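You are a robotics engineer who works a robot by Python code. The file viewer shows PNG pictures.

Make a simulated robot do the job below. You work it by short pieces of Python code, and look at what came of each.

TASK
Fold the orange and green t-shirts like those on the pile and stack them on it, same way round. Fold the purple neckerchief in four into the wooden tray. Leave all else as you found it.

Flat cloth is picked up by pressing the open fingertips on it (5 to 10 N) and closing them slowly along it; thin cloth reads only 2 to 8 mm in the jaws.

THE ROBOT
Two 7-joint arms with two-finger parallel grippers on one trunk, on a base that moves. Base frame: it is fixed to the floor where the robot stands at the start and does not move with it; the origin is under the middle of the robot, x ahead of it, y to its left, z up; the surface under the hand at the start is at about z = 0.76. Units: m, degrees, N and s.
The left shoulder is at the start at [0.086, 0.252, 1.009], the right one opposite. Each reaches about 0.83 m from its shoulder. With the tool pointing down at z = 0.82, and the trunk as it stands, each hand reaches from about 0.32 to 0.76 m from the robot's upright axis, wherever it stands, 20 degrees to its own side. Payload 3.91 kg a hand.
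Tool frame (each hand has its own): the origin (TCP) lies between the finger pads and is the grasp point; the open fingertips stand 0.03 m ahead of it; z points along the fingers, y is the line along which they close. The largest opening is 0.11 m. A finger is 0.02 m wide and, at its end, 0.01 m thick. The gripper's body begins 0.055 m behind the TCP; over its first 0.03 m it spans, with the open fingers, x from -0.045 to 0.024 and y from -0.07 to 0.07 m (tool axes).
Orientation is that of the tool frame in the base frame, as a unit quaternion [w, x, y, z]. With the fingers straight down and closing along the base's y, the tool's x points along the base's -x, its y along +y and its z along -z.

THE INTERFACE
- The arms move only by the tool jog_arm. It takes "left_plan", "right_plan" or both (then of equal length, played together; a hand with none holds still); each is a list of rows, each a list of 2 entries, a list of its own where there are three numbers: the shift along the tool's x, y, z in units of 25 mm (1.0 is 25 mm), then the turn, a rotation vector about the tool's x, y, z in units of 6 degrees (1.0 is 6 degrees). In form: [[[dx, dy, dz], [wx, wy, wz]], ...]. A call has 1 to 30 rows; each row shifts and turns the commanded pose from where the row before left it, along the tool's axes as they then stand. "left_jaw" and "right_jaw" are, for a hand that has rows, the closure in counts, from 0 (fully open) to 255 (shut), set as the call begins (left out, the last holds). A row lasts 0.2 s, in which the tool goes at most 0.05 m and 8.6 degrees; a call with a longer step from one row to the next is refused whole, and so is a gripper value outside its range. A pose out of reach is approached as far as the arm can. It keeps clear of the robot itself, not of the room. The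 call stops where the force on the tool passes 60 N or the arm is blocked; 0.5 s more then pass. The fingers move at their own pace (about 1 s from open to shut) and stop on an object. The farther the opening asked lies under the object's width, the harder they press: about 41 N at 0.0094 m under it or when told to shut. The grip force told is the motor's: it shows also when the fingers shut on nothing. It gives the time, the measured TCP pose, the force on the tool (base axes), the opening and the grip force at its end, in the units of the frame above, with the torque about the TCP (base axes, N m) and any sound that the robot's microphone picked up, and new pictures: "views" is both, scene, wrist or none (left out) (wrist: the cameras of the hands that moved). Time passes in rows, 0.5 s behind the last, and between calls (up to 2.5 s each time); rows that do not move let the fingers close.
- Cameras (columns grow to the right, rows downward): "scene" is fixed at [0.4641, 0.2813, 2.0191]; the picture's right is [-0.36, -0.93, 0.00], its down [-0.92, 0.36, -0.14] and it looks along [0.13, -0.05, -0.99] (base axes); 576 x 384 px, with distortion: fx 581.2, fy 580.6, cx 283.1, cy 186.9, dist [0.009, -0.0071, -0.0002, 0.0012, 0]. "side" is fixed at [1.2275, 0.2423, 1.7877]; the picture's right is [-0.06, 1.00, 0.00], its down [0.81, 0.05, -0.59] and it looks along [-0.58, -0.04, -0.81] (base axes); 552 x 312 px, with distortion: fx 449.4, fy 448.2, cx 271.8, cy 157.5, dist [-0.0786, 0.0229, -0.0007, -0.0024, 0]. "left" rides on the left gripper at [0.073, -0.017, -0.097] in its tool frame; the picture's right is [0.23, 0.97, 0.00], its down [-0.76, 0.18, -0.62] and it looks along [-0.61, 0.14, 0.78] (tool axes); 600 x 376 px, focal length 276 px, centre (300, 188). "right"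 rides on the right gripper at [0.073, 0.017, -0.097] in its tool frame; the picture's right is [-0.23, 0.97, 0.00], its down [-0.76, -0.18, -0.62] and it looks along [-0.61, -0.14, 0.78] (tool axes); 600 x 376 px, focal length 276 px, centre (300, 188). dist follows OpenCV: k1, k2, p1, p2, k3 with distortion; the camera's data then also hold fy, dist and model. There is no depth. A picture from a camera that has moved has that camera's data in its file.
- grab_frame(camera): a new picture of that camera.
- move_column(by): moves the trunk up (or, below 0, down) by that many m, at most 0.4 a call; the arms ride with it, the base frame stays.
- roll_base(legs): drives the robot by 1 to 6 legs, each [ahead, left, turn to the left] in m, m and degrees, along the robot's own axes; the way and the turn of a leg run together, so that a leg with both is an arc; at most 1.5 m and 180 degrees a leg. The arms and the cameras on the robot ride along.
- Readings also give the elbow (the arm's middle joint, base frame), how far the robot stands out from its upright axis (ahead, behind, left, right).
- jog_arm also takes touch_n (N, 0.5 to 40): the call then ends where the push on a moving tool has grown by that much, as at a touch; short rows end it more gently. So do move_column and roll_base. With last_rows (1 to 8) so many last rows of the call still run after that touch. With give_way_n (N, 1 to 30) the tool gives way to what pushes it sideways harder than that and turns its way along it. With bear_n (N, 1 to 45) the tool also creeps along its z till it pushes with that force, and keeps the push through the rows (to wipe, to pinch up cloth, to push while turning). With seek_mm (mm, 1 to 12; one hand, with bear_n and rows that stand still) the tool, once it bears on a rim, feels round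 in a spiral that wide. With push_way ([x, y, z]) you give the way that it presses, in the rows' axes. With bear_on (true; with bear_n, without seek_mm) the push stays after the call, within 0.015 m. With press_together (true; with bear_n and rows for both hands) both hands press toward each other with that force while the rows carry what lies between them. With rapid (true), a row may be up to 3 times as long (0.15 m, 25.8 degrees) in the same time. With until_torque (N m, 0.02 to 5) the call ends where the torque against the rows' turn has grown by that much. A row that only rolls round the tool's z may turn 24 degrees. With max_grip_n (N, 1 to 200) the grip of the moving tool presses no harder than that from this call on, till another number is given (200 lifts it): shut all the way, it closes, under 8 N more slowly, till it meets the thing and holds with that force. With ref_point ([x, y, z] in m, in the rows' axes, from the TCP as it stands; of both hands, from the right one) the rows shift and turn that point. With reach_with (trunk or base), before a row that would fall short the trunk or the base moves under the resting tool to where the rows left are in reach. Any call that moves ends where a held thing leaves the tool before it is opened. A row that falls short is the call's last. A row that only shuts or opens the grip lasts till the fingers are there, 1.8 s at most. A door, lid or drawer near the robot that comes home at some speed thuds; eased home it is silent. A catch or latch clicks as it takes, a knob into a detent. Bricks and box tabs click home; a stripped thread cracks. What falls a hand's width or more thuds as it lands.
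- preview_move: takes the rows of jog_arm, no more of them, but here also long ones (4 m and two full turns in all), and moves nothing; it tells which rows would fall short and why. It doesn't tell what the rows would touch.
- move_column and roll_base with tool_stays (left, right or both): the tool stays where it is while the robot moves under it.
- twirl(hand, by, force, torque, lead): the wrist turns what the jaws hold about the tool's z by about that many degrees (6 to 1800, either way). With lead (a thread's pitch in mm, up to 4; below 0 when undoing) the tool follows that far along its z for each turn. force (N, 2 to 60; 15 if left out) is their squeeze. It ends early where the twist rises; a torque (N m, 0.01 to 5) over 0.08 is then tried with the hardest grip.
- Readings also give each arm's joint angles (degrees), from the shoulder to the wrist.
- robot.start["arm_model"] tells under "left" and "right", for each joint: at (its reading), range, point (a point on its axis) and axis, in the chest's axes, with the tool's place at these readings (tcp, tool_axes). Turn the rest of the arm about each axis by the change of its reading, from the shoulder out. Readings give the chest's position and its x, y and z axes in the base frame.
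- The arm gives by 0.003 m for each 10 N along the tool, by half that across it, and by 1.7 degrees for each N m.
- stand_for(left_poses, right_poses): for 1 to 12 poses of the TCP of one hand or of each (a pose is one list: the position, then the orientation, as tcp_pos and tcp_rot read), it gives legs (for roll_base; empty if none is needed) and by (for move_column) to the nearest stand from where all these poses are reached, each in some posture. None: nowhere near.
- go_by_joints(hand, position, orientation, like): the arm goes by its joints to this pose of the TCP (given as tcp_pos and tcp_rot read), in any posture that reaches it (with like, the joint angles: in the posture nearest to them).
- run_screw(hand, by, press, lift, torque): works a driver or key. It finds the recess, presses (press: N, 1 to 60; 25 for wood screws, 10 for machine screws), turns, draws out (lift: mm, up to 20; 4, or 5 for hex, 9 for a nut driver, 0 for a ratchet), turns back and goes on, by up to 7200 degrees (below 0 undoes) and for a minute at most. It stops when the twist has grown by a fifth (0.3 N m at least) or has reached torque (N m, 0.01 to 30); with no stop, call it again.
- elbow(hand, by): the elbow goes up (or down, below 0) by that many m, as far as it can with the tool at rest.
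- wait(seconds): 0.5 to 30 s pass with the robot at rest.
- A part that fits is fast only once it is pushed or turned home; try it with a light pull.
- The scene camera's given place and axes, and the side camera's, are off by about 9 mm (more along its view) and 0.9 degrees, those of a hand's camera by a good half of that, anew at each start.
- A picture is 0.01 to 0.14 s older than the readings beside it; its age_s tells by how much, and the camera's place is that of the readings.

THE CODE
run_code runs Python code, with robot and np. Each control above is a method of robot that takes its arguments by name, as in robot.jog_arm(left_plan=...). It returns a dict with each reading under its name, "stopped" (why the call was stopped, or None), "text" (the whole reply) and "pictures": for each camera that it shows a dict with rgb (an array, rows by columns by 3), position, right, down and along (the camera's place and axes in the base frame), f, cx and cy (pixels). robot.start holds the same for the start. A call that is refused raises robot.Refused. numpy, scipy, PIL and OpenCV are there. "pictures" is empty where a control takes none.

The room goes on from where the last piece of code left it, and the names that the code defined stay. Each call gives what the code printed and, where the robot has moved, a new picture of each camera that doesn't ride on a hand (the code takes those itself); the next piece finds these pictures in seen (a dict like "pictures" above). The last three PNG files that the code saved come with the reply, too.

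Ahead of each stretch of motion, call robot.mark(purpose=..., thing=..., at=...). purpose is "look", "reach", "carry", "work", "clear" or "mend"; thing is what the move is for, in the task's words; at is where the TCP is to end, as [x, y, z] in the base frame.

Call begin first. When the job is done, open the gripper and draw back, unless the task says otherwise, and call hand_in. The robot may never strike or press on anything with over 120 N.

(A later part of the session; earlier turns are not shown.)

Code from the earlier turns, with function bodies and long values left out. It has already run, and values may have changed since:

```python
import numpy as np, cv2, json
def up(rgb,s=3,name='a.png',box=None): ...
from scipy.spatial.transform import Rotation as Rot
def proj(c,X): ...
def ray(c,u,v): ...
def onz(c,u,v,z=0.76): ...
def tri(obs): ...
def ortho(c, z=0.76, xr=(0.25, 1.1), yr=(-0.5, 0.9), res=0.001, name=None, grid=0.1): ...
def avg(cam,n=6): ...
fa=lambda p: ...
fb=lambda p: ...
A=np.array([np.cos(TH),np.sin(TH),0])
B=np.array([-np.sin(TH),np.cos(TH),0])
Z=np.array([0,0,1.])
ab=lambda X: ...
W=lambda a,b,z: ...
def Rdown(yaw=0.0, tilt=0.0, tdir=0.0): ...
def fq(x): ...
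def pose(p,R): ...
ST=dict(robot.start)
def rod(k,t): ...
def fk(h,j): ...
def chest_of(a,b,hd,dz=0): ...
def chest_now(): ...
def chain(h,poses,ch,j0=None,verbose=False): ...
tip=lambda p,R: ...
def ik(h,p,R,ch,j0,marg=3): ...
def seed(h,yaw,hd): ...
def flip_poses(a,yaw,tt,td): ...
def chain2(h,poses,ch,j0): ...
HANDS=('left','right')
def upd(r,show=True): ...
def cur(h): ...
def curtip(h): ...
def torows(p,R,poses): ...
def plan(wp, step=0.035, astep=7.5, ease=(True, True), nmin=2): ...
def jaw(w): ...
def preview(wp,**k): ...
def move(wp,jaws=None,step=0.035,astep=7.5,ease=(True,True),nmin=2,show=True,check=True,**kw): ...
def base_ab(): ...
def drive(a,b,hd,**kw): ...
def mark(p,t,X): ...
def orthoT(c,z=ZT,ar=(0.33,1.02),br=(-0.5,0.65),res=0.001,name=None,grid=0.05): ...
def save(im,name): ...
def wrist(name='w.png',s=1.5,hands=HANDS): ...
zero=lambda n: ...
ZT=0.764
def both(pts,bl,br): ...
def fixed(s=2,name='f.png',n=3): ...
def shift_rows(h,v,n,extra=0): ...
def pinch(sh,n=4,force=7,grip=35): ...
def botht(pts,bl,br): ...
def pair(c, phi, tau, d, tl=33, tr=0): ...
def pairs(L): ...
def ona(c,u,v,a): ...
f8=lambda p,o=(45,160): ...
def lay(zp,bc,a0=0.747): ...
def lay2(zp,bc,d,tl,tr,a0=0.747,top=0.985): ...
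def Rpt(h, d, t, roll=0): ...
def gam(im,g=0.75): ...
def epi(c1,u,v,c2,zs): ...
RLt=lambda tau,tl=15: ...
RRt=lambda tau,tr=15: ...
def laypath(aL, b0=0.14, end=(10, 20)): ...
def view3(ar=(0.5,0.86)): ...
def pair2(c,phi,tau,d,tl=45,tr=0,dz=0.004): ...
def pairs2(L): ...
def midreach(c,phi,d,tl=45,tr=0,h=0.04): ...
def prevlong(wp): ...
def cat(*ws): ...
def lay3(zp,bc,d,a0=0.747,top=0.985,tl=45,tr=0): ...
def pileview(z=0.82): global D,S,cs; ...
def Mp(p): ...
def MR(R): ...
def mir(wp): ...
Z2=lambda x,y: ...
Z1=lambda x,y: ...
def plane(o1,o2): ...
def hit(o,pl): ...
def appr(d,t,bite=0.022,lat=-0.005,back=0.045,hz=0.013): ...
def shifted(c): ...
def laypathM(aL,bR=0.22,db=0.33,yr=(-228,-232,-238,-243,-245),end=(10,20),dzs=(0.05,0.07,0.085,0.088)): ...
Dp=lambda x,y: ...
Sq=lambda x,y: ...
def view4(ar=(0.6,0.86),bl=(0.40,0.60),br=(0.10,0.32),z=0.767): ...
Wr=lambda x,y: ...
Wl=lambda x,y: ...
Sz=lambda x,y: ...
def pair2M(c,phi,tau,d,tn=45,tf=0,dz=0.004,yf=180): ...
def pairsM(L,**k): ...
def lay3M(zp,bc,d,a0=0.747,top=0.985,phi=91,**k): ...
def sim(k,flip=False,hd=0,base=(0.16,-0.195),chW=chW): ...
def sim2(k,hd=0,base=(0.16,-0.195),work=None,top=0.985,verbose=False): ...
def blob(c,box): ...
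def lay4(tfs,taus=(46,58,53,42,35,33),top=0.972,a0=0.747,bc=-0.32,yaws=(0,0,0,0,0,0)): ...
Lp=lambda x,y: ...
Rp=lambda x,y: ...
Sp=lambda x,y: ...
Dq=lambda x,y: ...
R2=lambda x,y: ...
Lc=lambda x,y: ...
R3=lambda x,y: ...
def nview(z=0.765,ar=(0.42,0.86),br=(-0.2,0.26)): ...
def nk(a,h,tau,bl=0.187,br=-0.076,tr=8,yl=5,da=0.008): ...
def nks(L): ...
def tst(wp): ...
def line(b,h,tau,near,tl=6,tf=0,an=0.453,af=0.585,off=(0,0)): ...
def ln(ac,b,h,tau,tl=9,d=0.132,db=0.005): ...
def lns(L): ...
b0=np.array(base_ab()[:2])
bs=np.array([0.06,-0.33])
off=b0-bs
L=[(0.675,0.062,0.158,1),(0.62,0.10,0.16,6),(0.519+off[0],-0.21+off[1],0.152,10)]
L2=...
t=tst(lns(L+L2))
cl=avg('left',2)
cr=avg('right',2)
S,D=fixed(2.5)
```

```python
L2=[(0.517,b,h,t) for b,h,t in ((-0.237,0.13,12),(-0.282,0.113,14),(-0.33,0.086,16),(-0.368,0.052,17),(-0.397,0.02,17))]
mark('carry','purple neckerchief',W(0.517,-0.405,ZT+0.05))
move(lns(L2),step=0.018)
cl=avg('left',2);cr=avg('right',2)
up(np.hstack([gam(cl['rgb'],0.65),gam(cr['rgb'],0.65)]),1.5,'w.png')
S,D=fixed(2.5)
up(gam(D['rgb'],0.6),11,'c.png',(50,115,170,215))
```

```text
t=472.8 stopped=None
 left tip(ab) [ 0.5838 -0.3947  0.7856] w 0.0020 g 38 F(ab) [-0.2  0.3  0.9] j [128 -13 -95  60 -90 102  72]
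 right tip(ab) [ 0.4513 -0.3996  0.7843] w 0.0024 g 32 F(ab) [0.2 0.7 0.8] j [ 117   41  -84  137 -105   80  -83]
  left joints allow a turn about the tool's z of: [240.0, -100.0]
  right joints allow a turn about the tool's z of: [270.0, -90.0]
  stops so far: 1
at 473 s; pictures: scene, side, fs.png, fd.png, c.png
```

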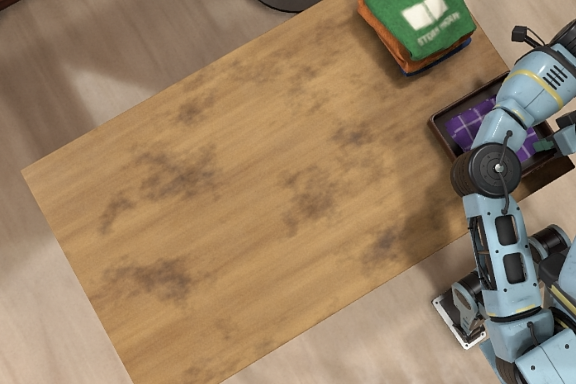

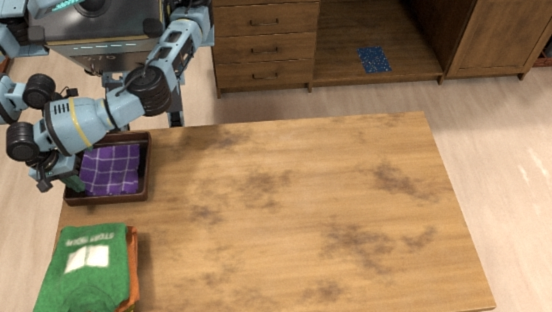

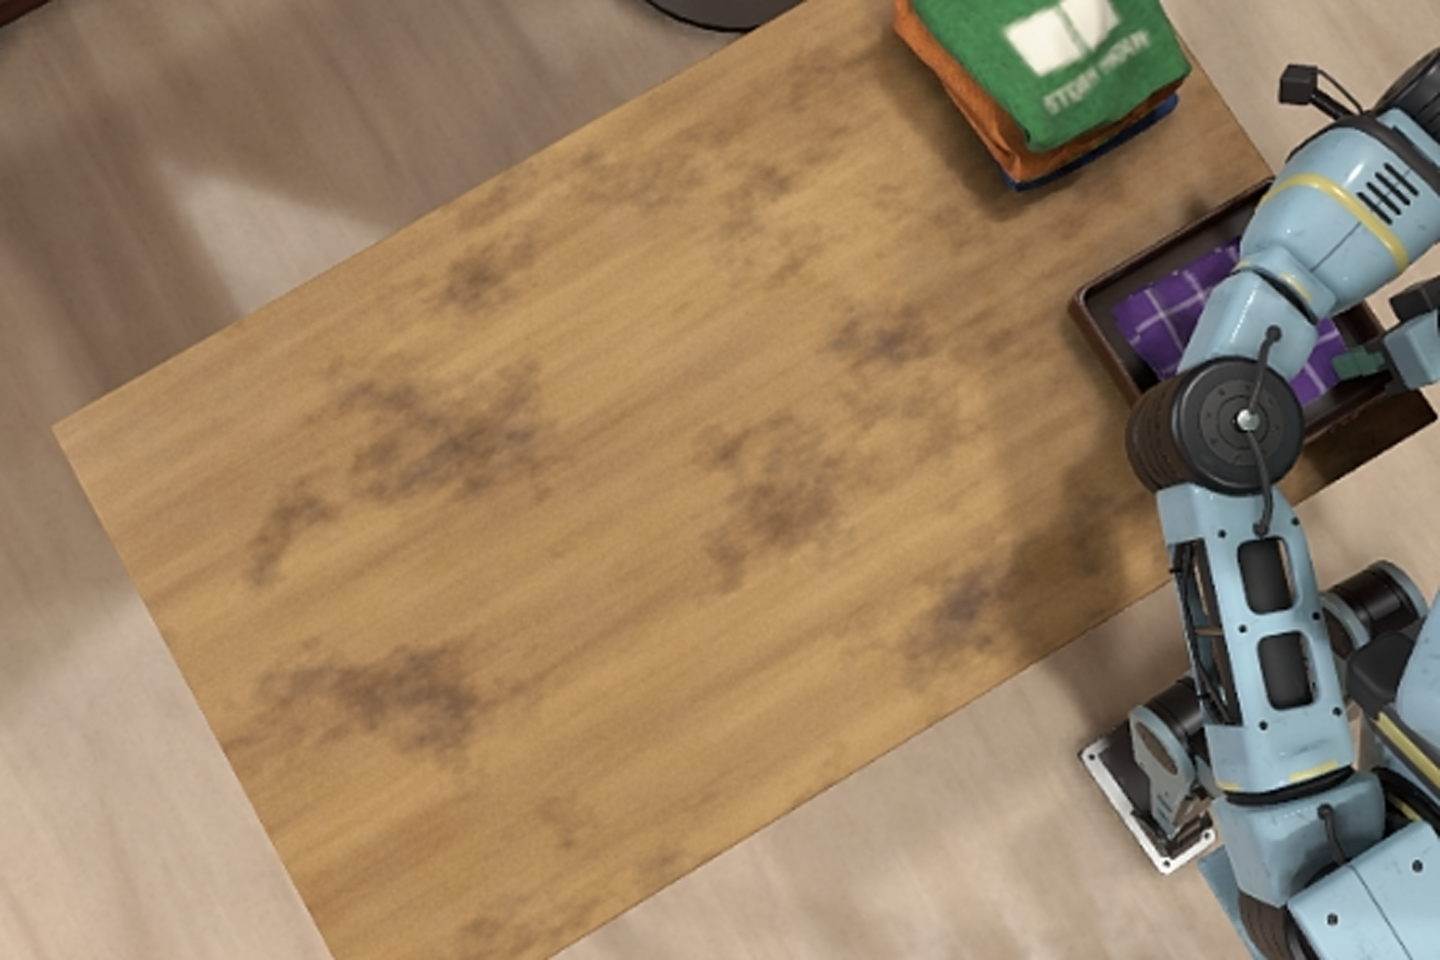

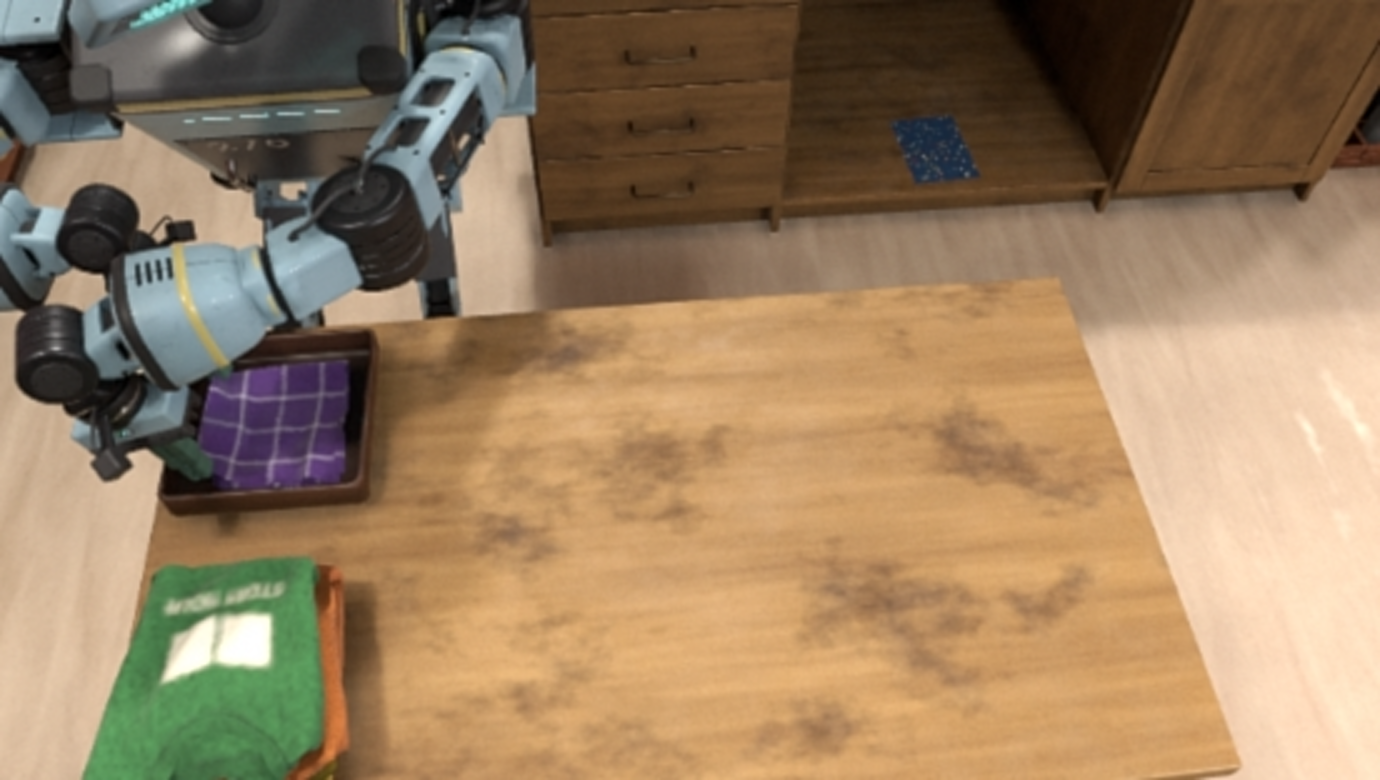

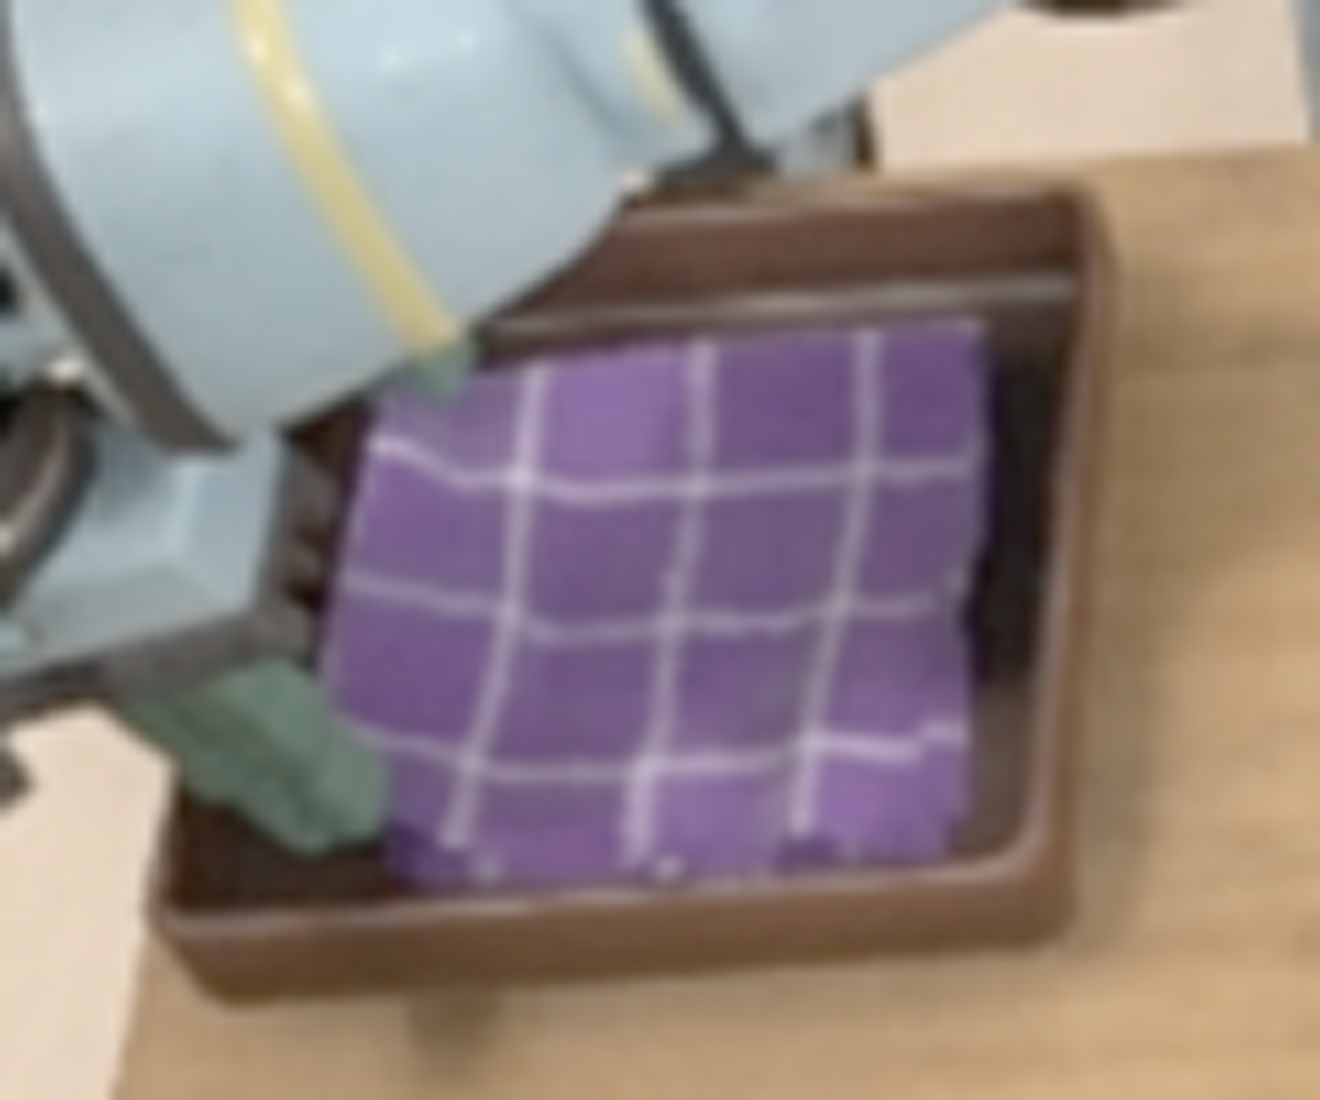

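```python
up(gam(cl['rgb'],0.55),2.6,'a.png');up(gam(cr['rgb'],0.55),2.6,'b.png')
c1=dict(cl);c1['rgb']=gam(cl['rgb'],0.55);c2=dict(cr);c2['rgb']=gam(cr['rgb'],0.55)
save(np.hstack([orthoT(c1,0.797,ar=(0.38,0.66),br=(-0.47,-0.2),res=0.00035,grid=0.02),orthoT(c2,0.797,ar=(0.38,0.66),br=(-0.47,-0.2),res=0.00035,grid=0.02)]),'o.png')
```

```text
at 473 s; pictures: a.png, b.png, o.png
```

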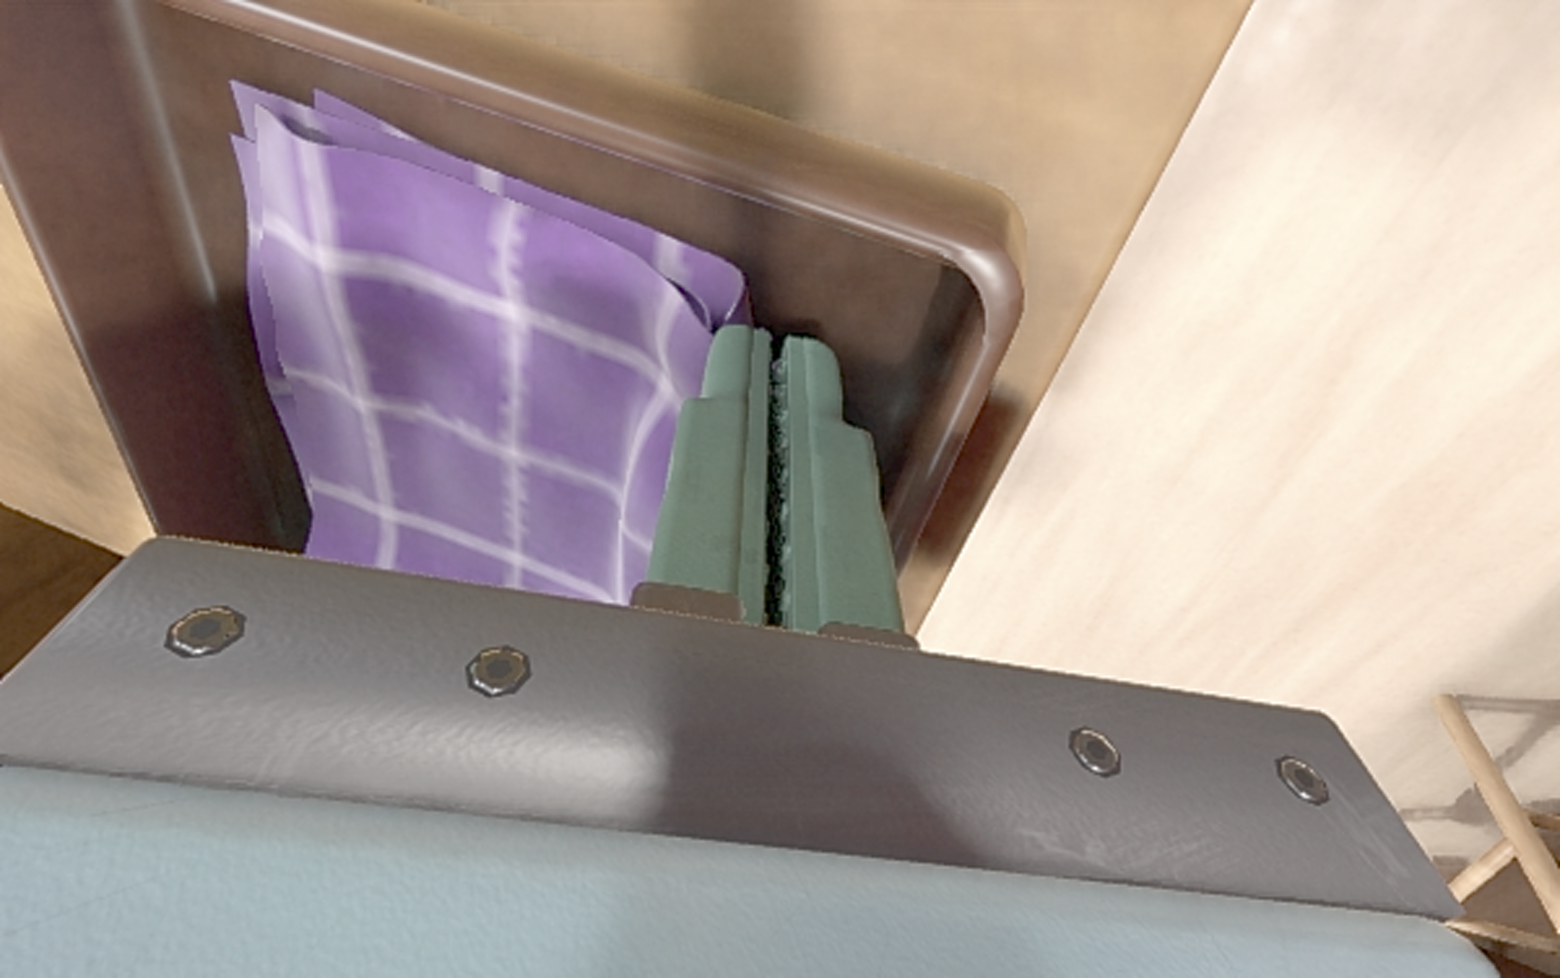

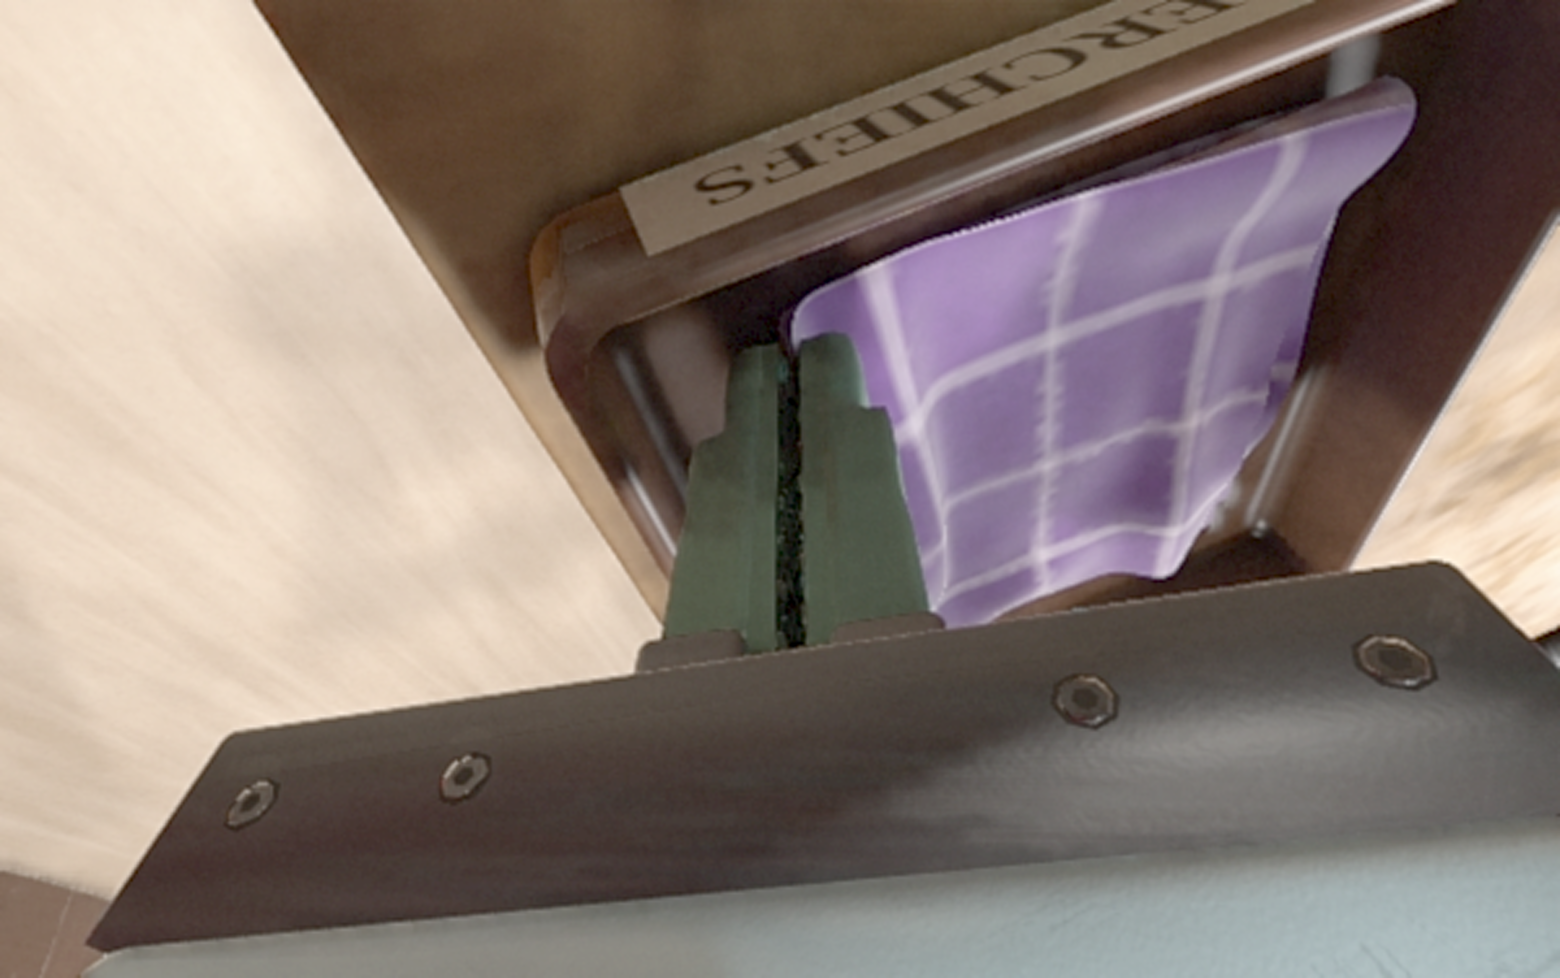

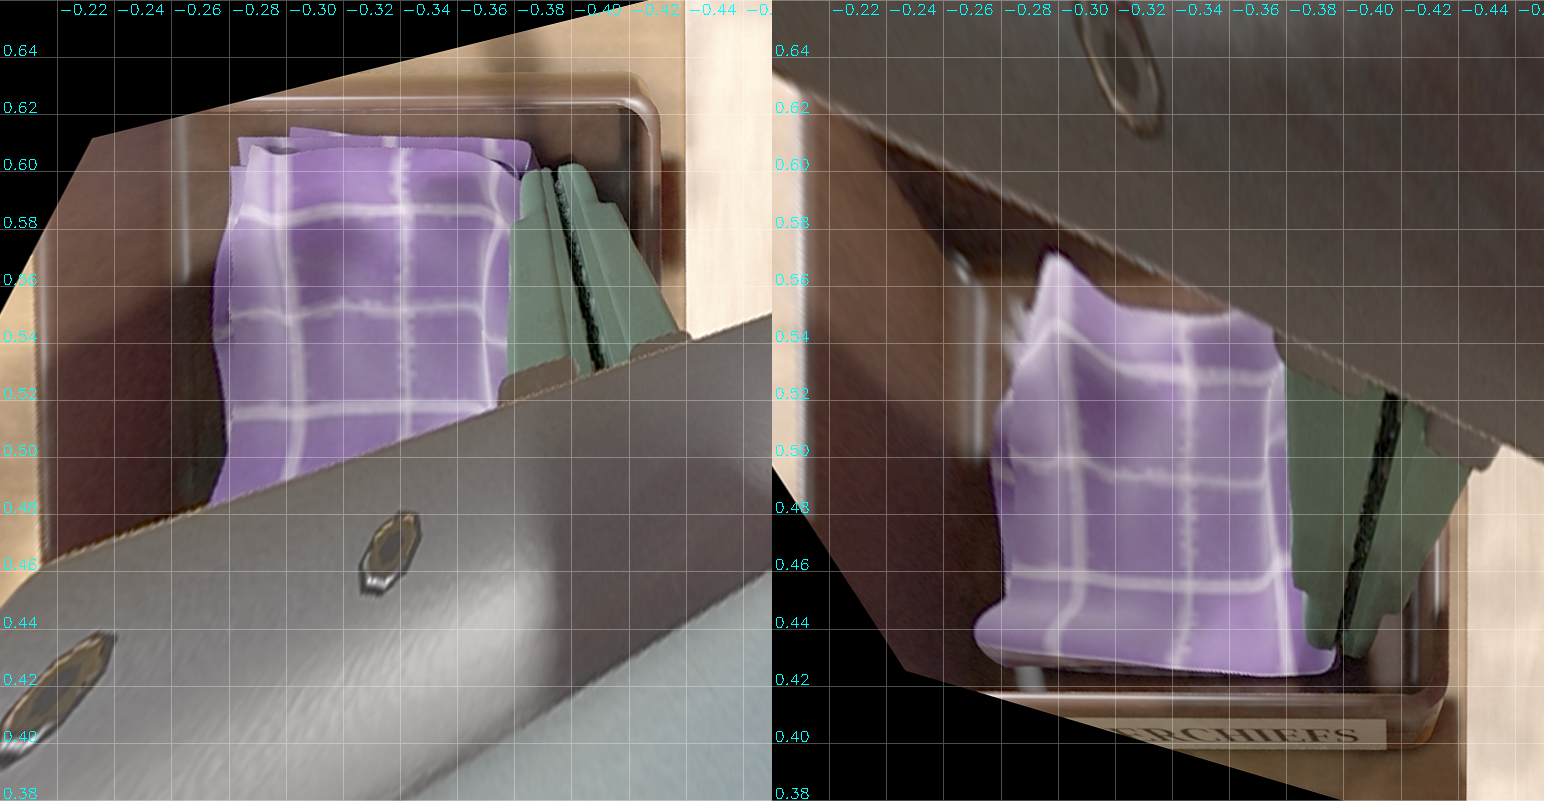

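```python
P={h:curtip(h) for h in HANDS};R={h:cur(h)[1] for h in HANDS}
mark('clear','purple neckerchief',W(0.517,-0.42,ZT+0.12))
move({h:[(P[h]-0.004*B-0.003*Z,R[h])] for h in HANDS},jaws={h:0.02 for h in HANDS},step=0.002,nmin=3,show=False)
print([(ST[h+'_width'],np.round(ST[h+'_contact_force'],1)) for h in HANDS])
e=ln(0.517,-0.412,0.095,9)
move({h:[(curtip(h)-0.03*R[h].apply([0,0,1]),R[h]),e[h]] for h in HANDS},step=0.018)
cl=avg('left',2);cr=avg('right',2)
up(gam(cl['rgb'],0.55),2.6,'a.png');up(gam(cr['rgb'],0.55),2.6,'b.png')
D=avg('side',4)
up(gam(D['rgb'],0.6),11,'c.png',(50,115,170,215))
```

```text
[(0.0201, array([-0.1,  0.6,  1.1])), (0.019, array([-0.8,  1.1,  3.9]))]
Traceback (most recent call last):
  File "code169", line 6, in <module>
    move({h:[(curtip(h)-0.03*R[h].apply([0,0,1]),R[h]),e[h]] for h in HANDS},step=0.018)
    ~~~~^^^^^^^^^^^^^^^^^^^^^^^^^^^^^^^^^^^^^^^^^^^^^^^^^^^^^^^^^^^^^^^^^^^^^^^^^^^^^^^^
  File "code9", line 54, in move
    if 'would fall short' in t: raise RuntimeError('NOT MOVED (part %d): '%(i//m)+t)
                                ^^^^^^^^^^^^^^^^^^^^^^^^^^^^^^^^^^^^^^^^^^^^^^^^^^^^
RuntimeError: NOT MOVED (part 0): left hand would fall short: row 1, 2 (row 1: the arm would meet the robot's body; short by 0.005 m and 0.0 degrees; another posture of the arm reaches the last pose; with reach_with the robot looks for a place from which the rows are in reach)
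at 474 s; pictures: scene, side
```

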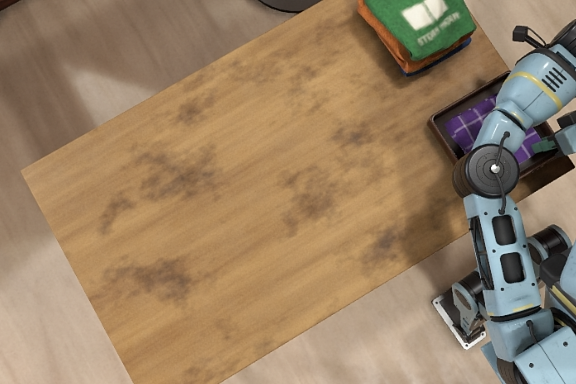

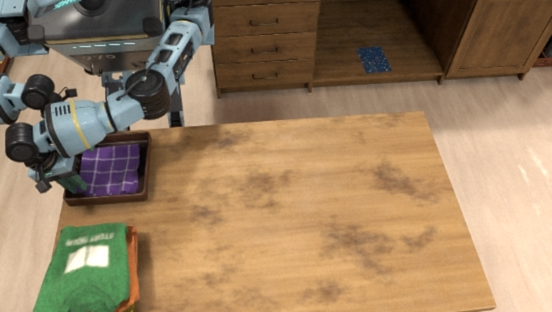

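```python
move(lns([(0.517,-0.406,0.045,13),(0.517,-0.40,0.10,7)]),step=0.018)
cl=avg('left',2);cr=avg('right',2)
up(gam(cl['rgb'],0.55),2.6,'a.png');up(gam(cr['rgb'],0.55),2.6,'b.png')
D=avg('side',4)
up(gam(D['rgb'],0.6),11,'c.png',(50,115,170,215))
```

```text
t=475.7 stopped=None
 left tip(ab) [ 0.5831 -0.3971  0.8669] w 0.0201 g 0 F(ab) [-0.   0.4  0.8] j [135  -6 -88  67 -84 101  74]
 right tip(ab) [ 0.451  -0.4027  0.8633] w 0.0194 g 0 F(ab) [-0.3  0.4  0.7] j [129  34 -79 132 -89  92 -80]
  left joints allow a turn about the tool's z of: [240.0, -100.0]
  right joints allow a turn about the tool's z of: [250.0, -90.0]
  stops so far: 1
at 476 s; pictures: scene, side, a.png, b.png, c.png
```

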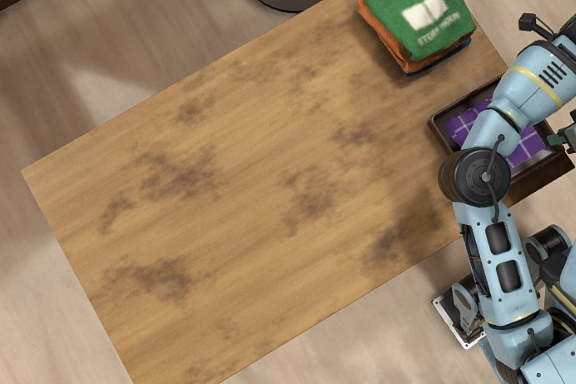

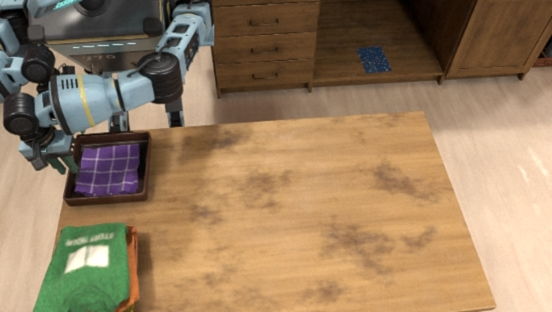

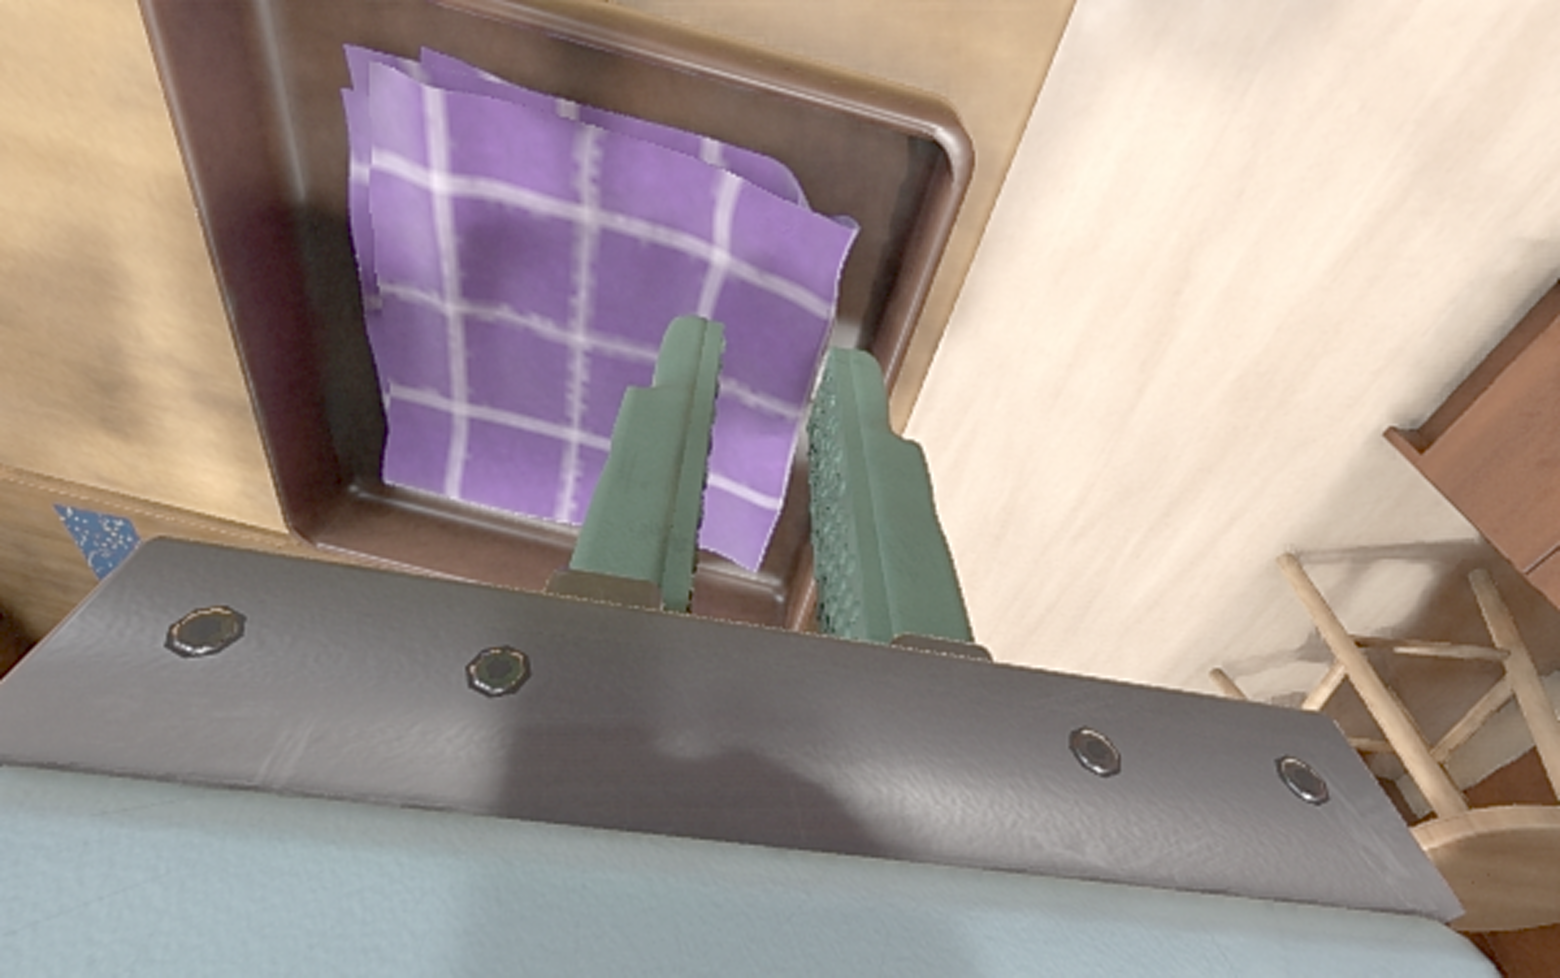

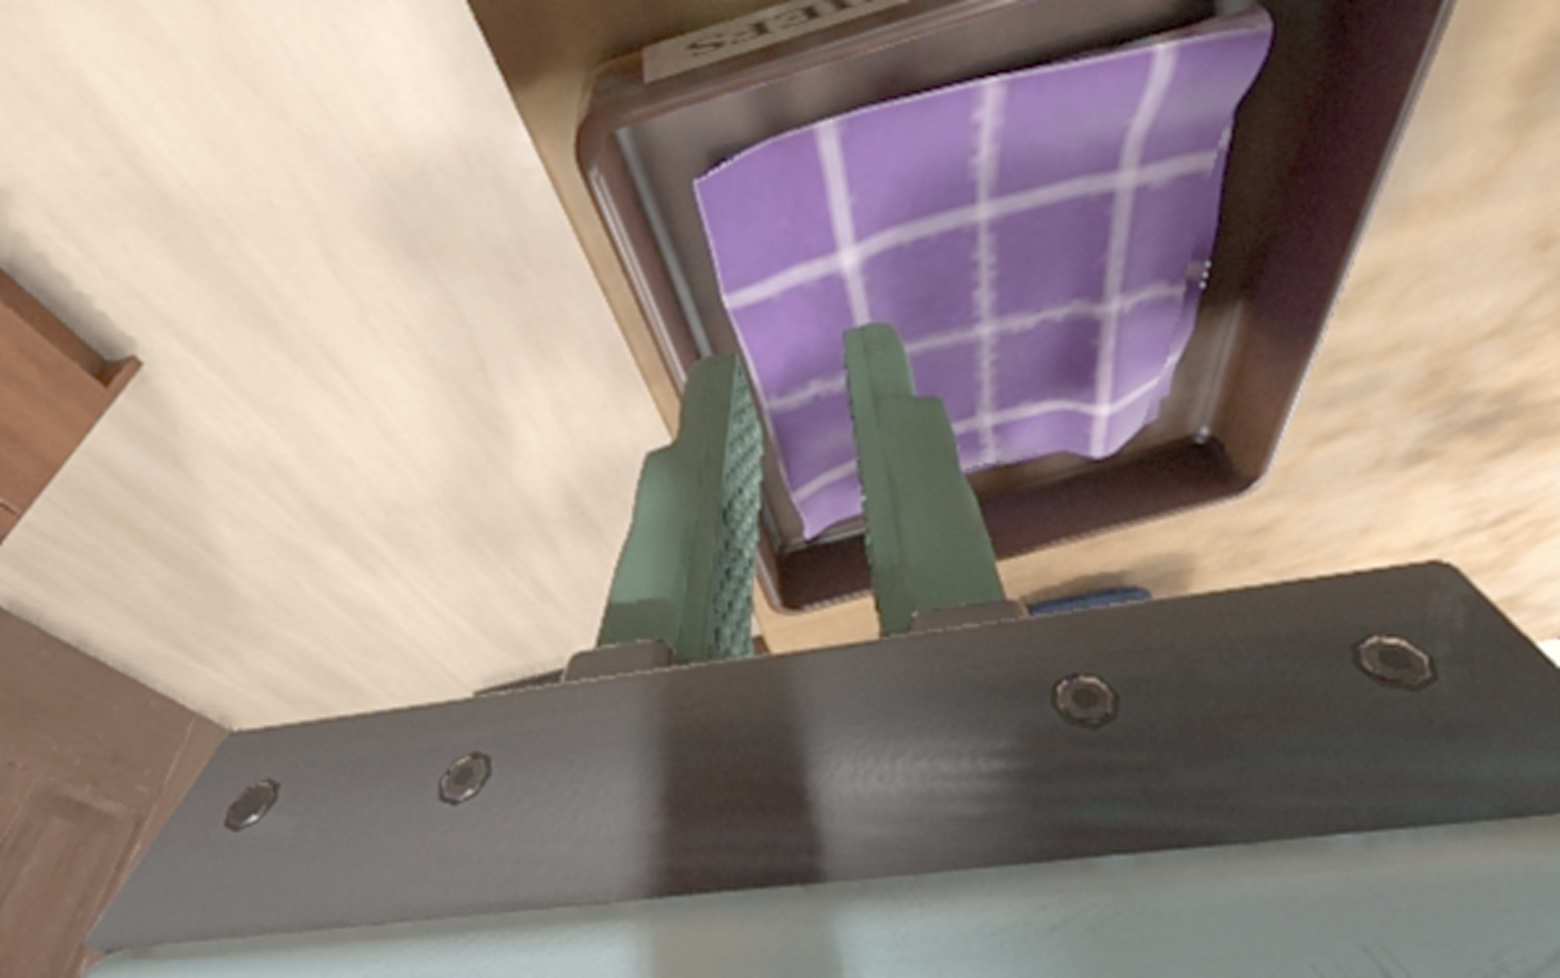

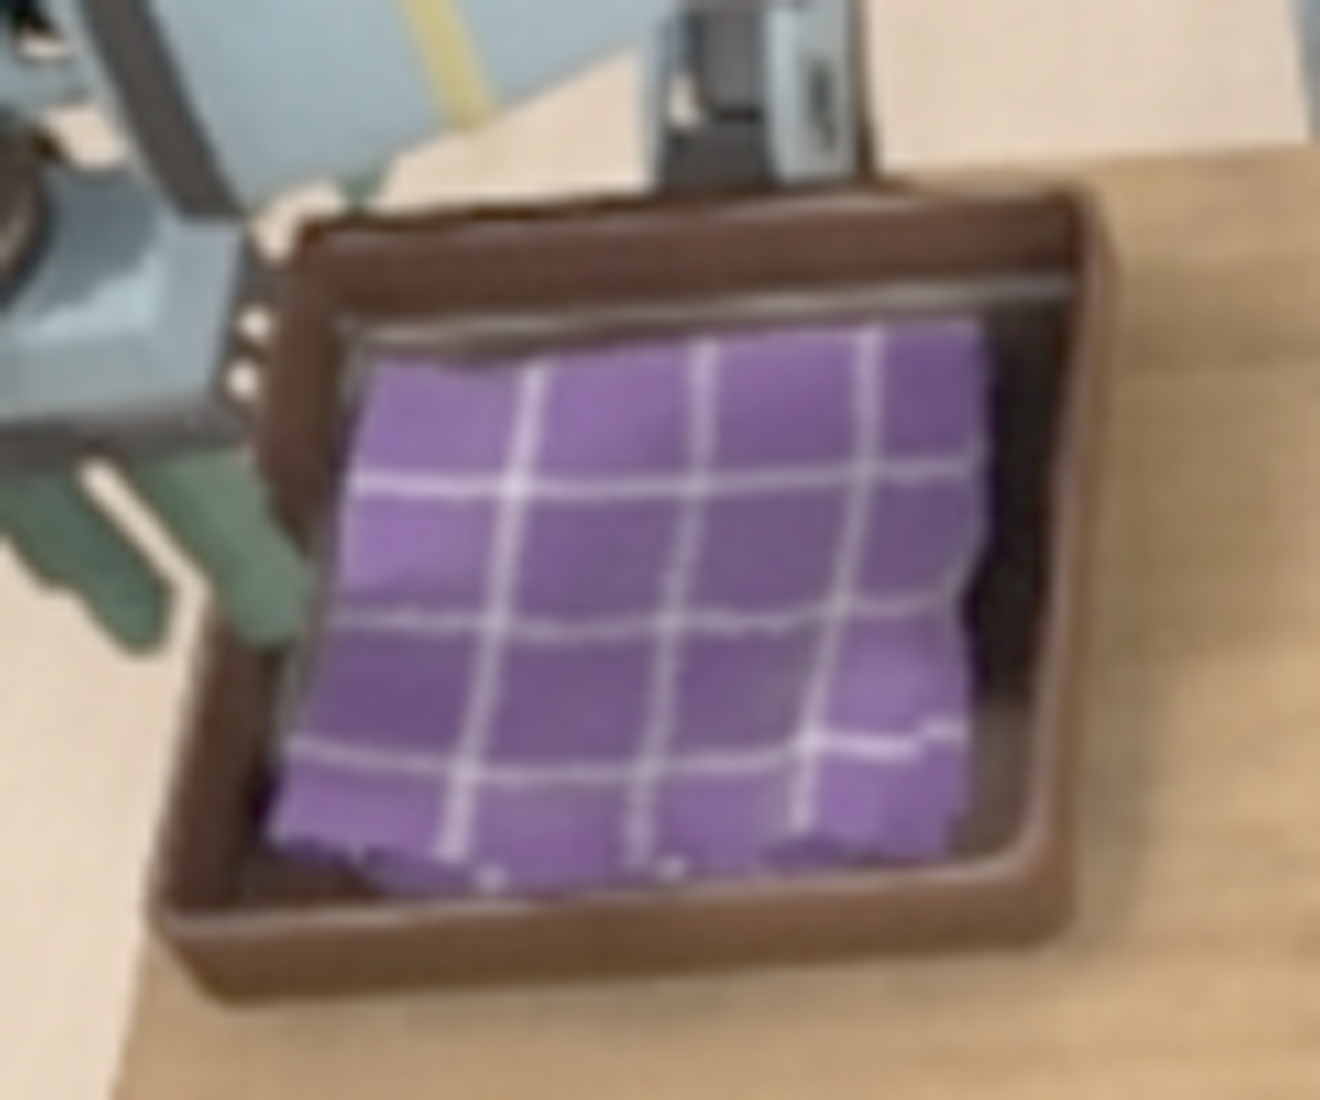

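```python
wp={'left':[(W(0.555,-0.25,ZT+0.17),Rdown(165)),(W(0.48,-0.06,ZT+0.20),Rdown(140,5,0))],
    'right':[(W(0.455,-0.48,ZT+0.17),Rdown(0,12,0)),(W(0.46,-0.58,ZT+0.20),Rdown(5,15,0))]}
print(tst(wp))
mark('clear','purple neckerchief',W(0.48,-0.06,ZT+0.23))
move(wp,jaws={'left':0.10,'right':0.10})
S,D=fixed(2.5,n=4)
cl=avg('left',2);cr=avg('right',2)
up(np.hstack([gam(cl['rgb'],0.7),gam(cr['rgb'],0.7)]),1.5,'w.png')
```

```text
every row is in reach
t=478.6 stopped=None
 left tip(ab) [ 0.4811 -0.0592  0.9632] w 0.1000 g 0 F(ab) [0.  0.  0.9] j [144  59 -77 122 -70 106  27]
 right tip(ab) [ 0.4604 -0.5804  0.9641] w 0.1006 g 0 F(ab) [0.2 0.2 0.7] j [ 142   62  -70  134  -75  104 -111]
  left joints allow a turn about the tool's z of: [200.0, -150.0]
  right joints allow a turn about the tool's z of: [280.0, -60.0]
  stops so far: 1
at 479 s; pictures: scene, side, fs.png, fd.png, w.png
```

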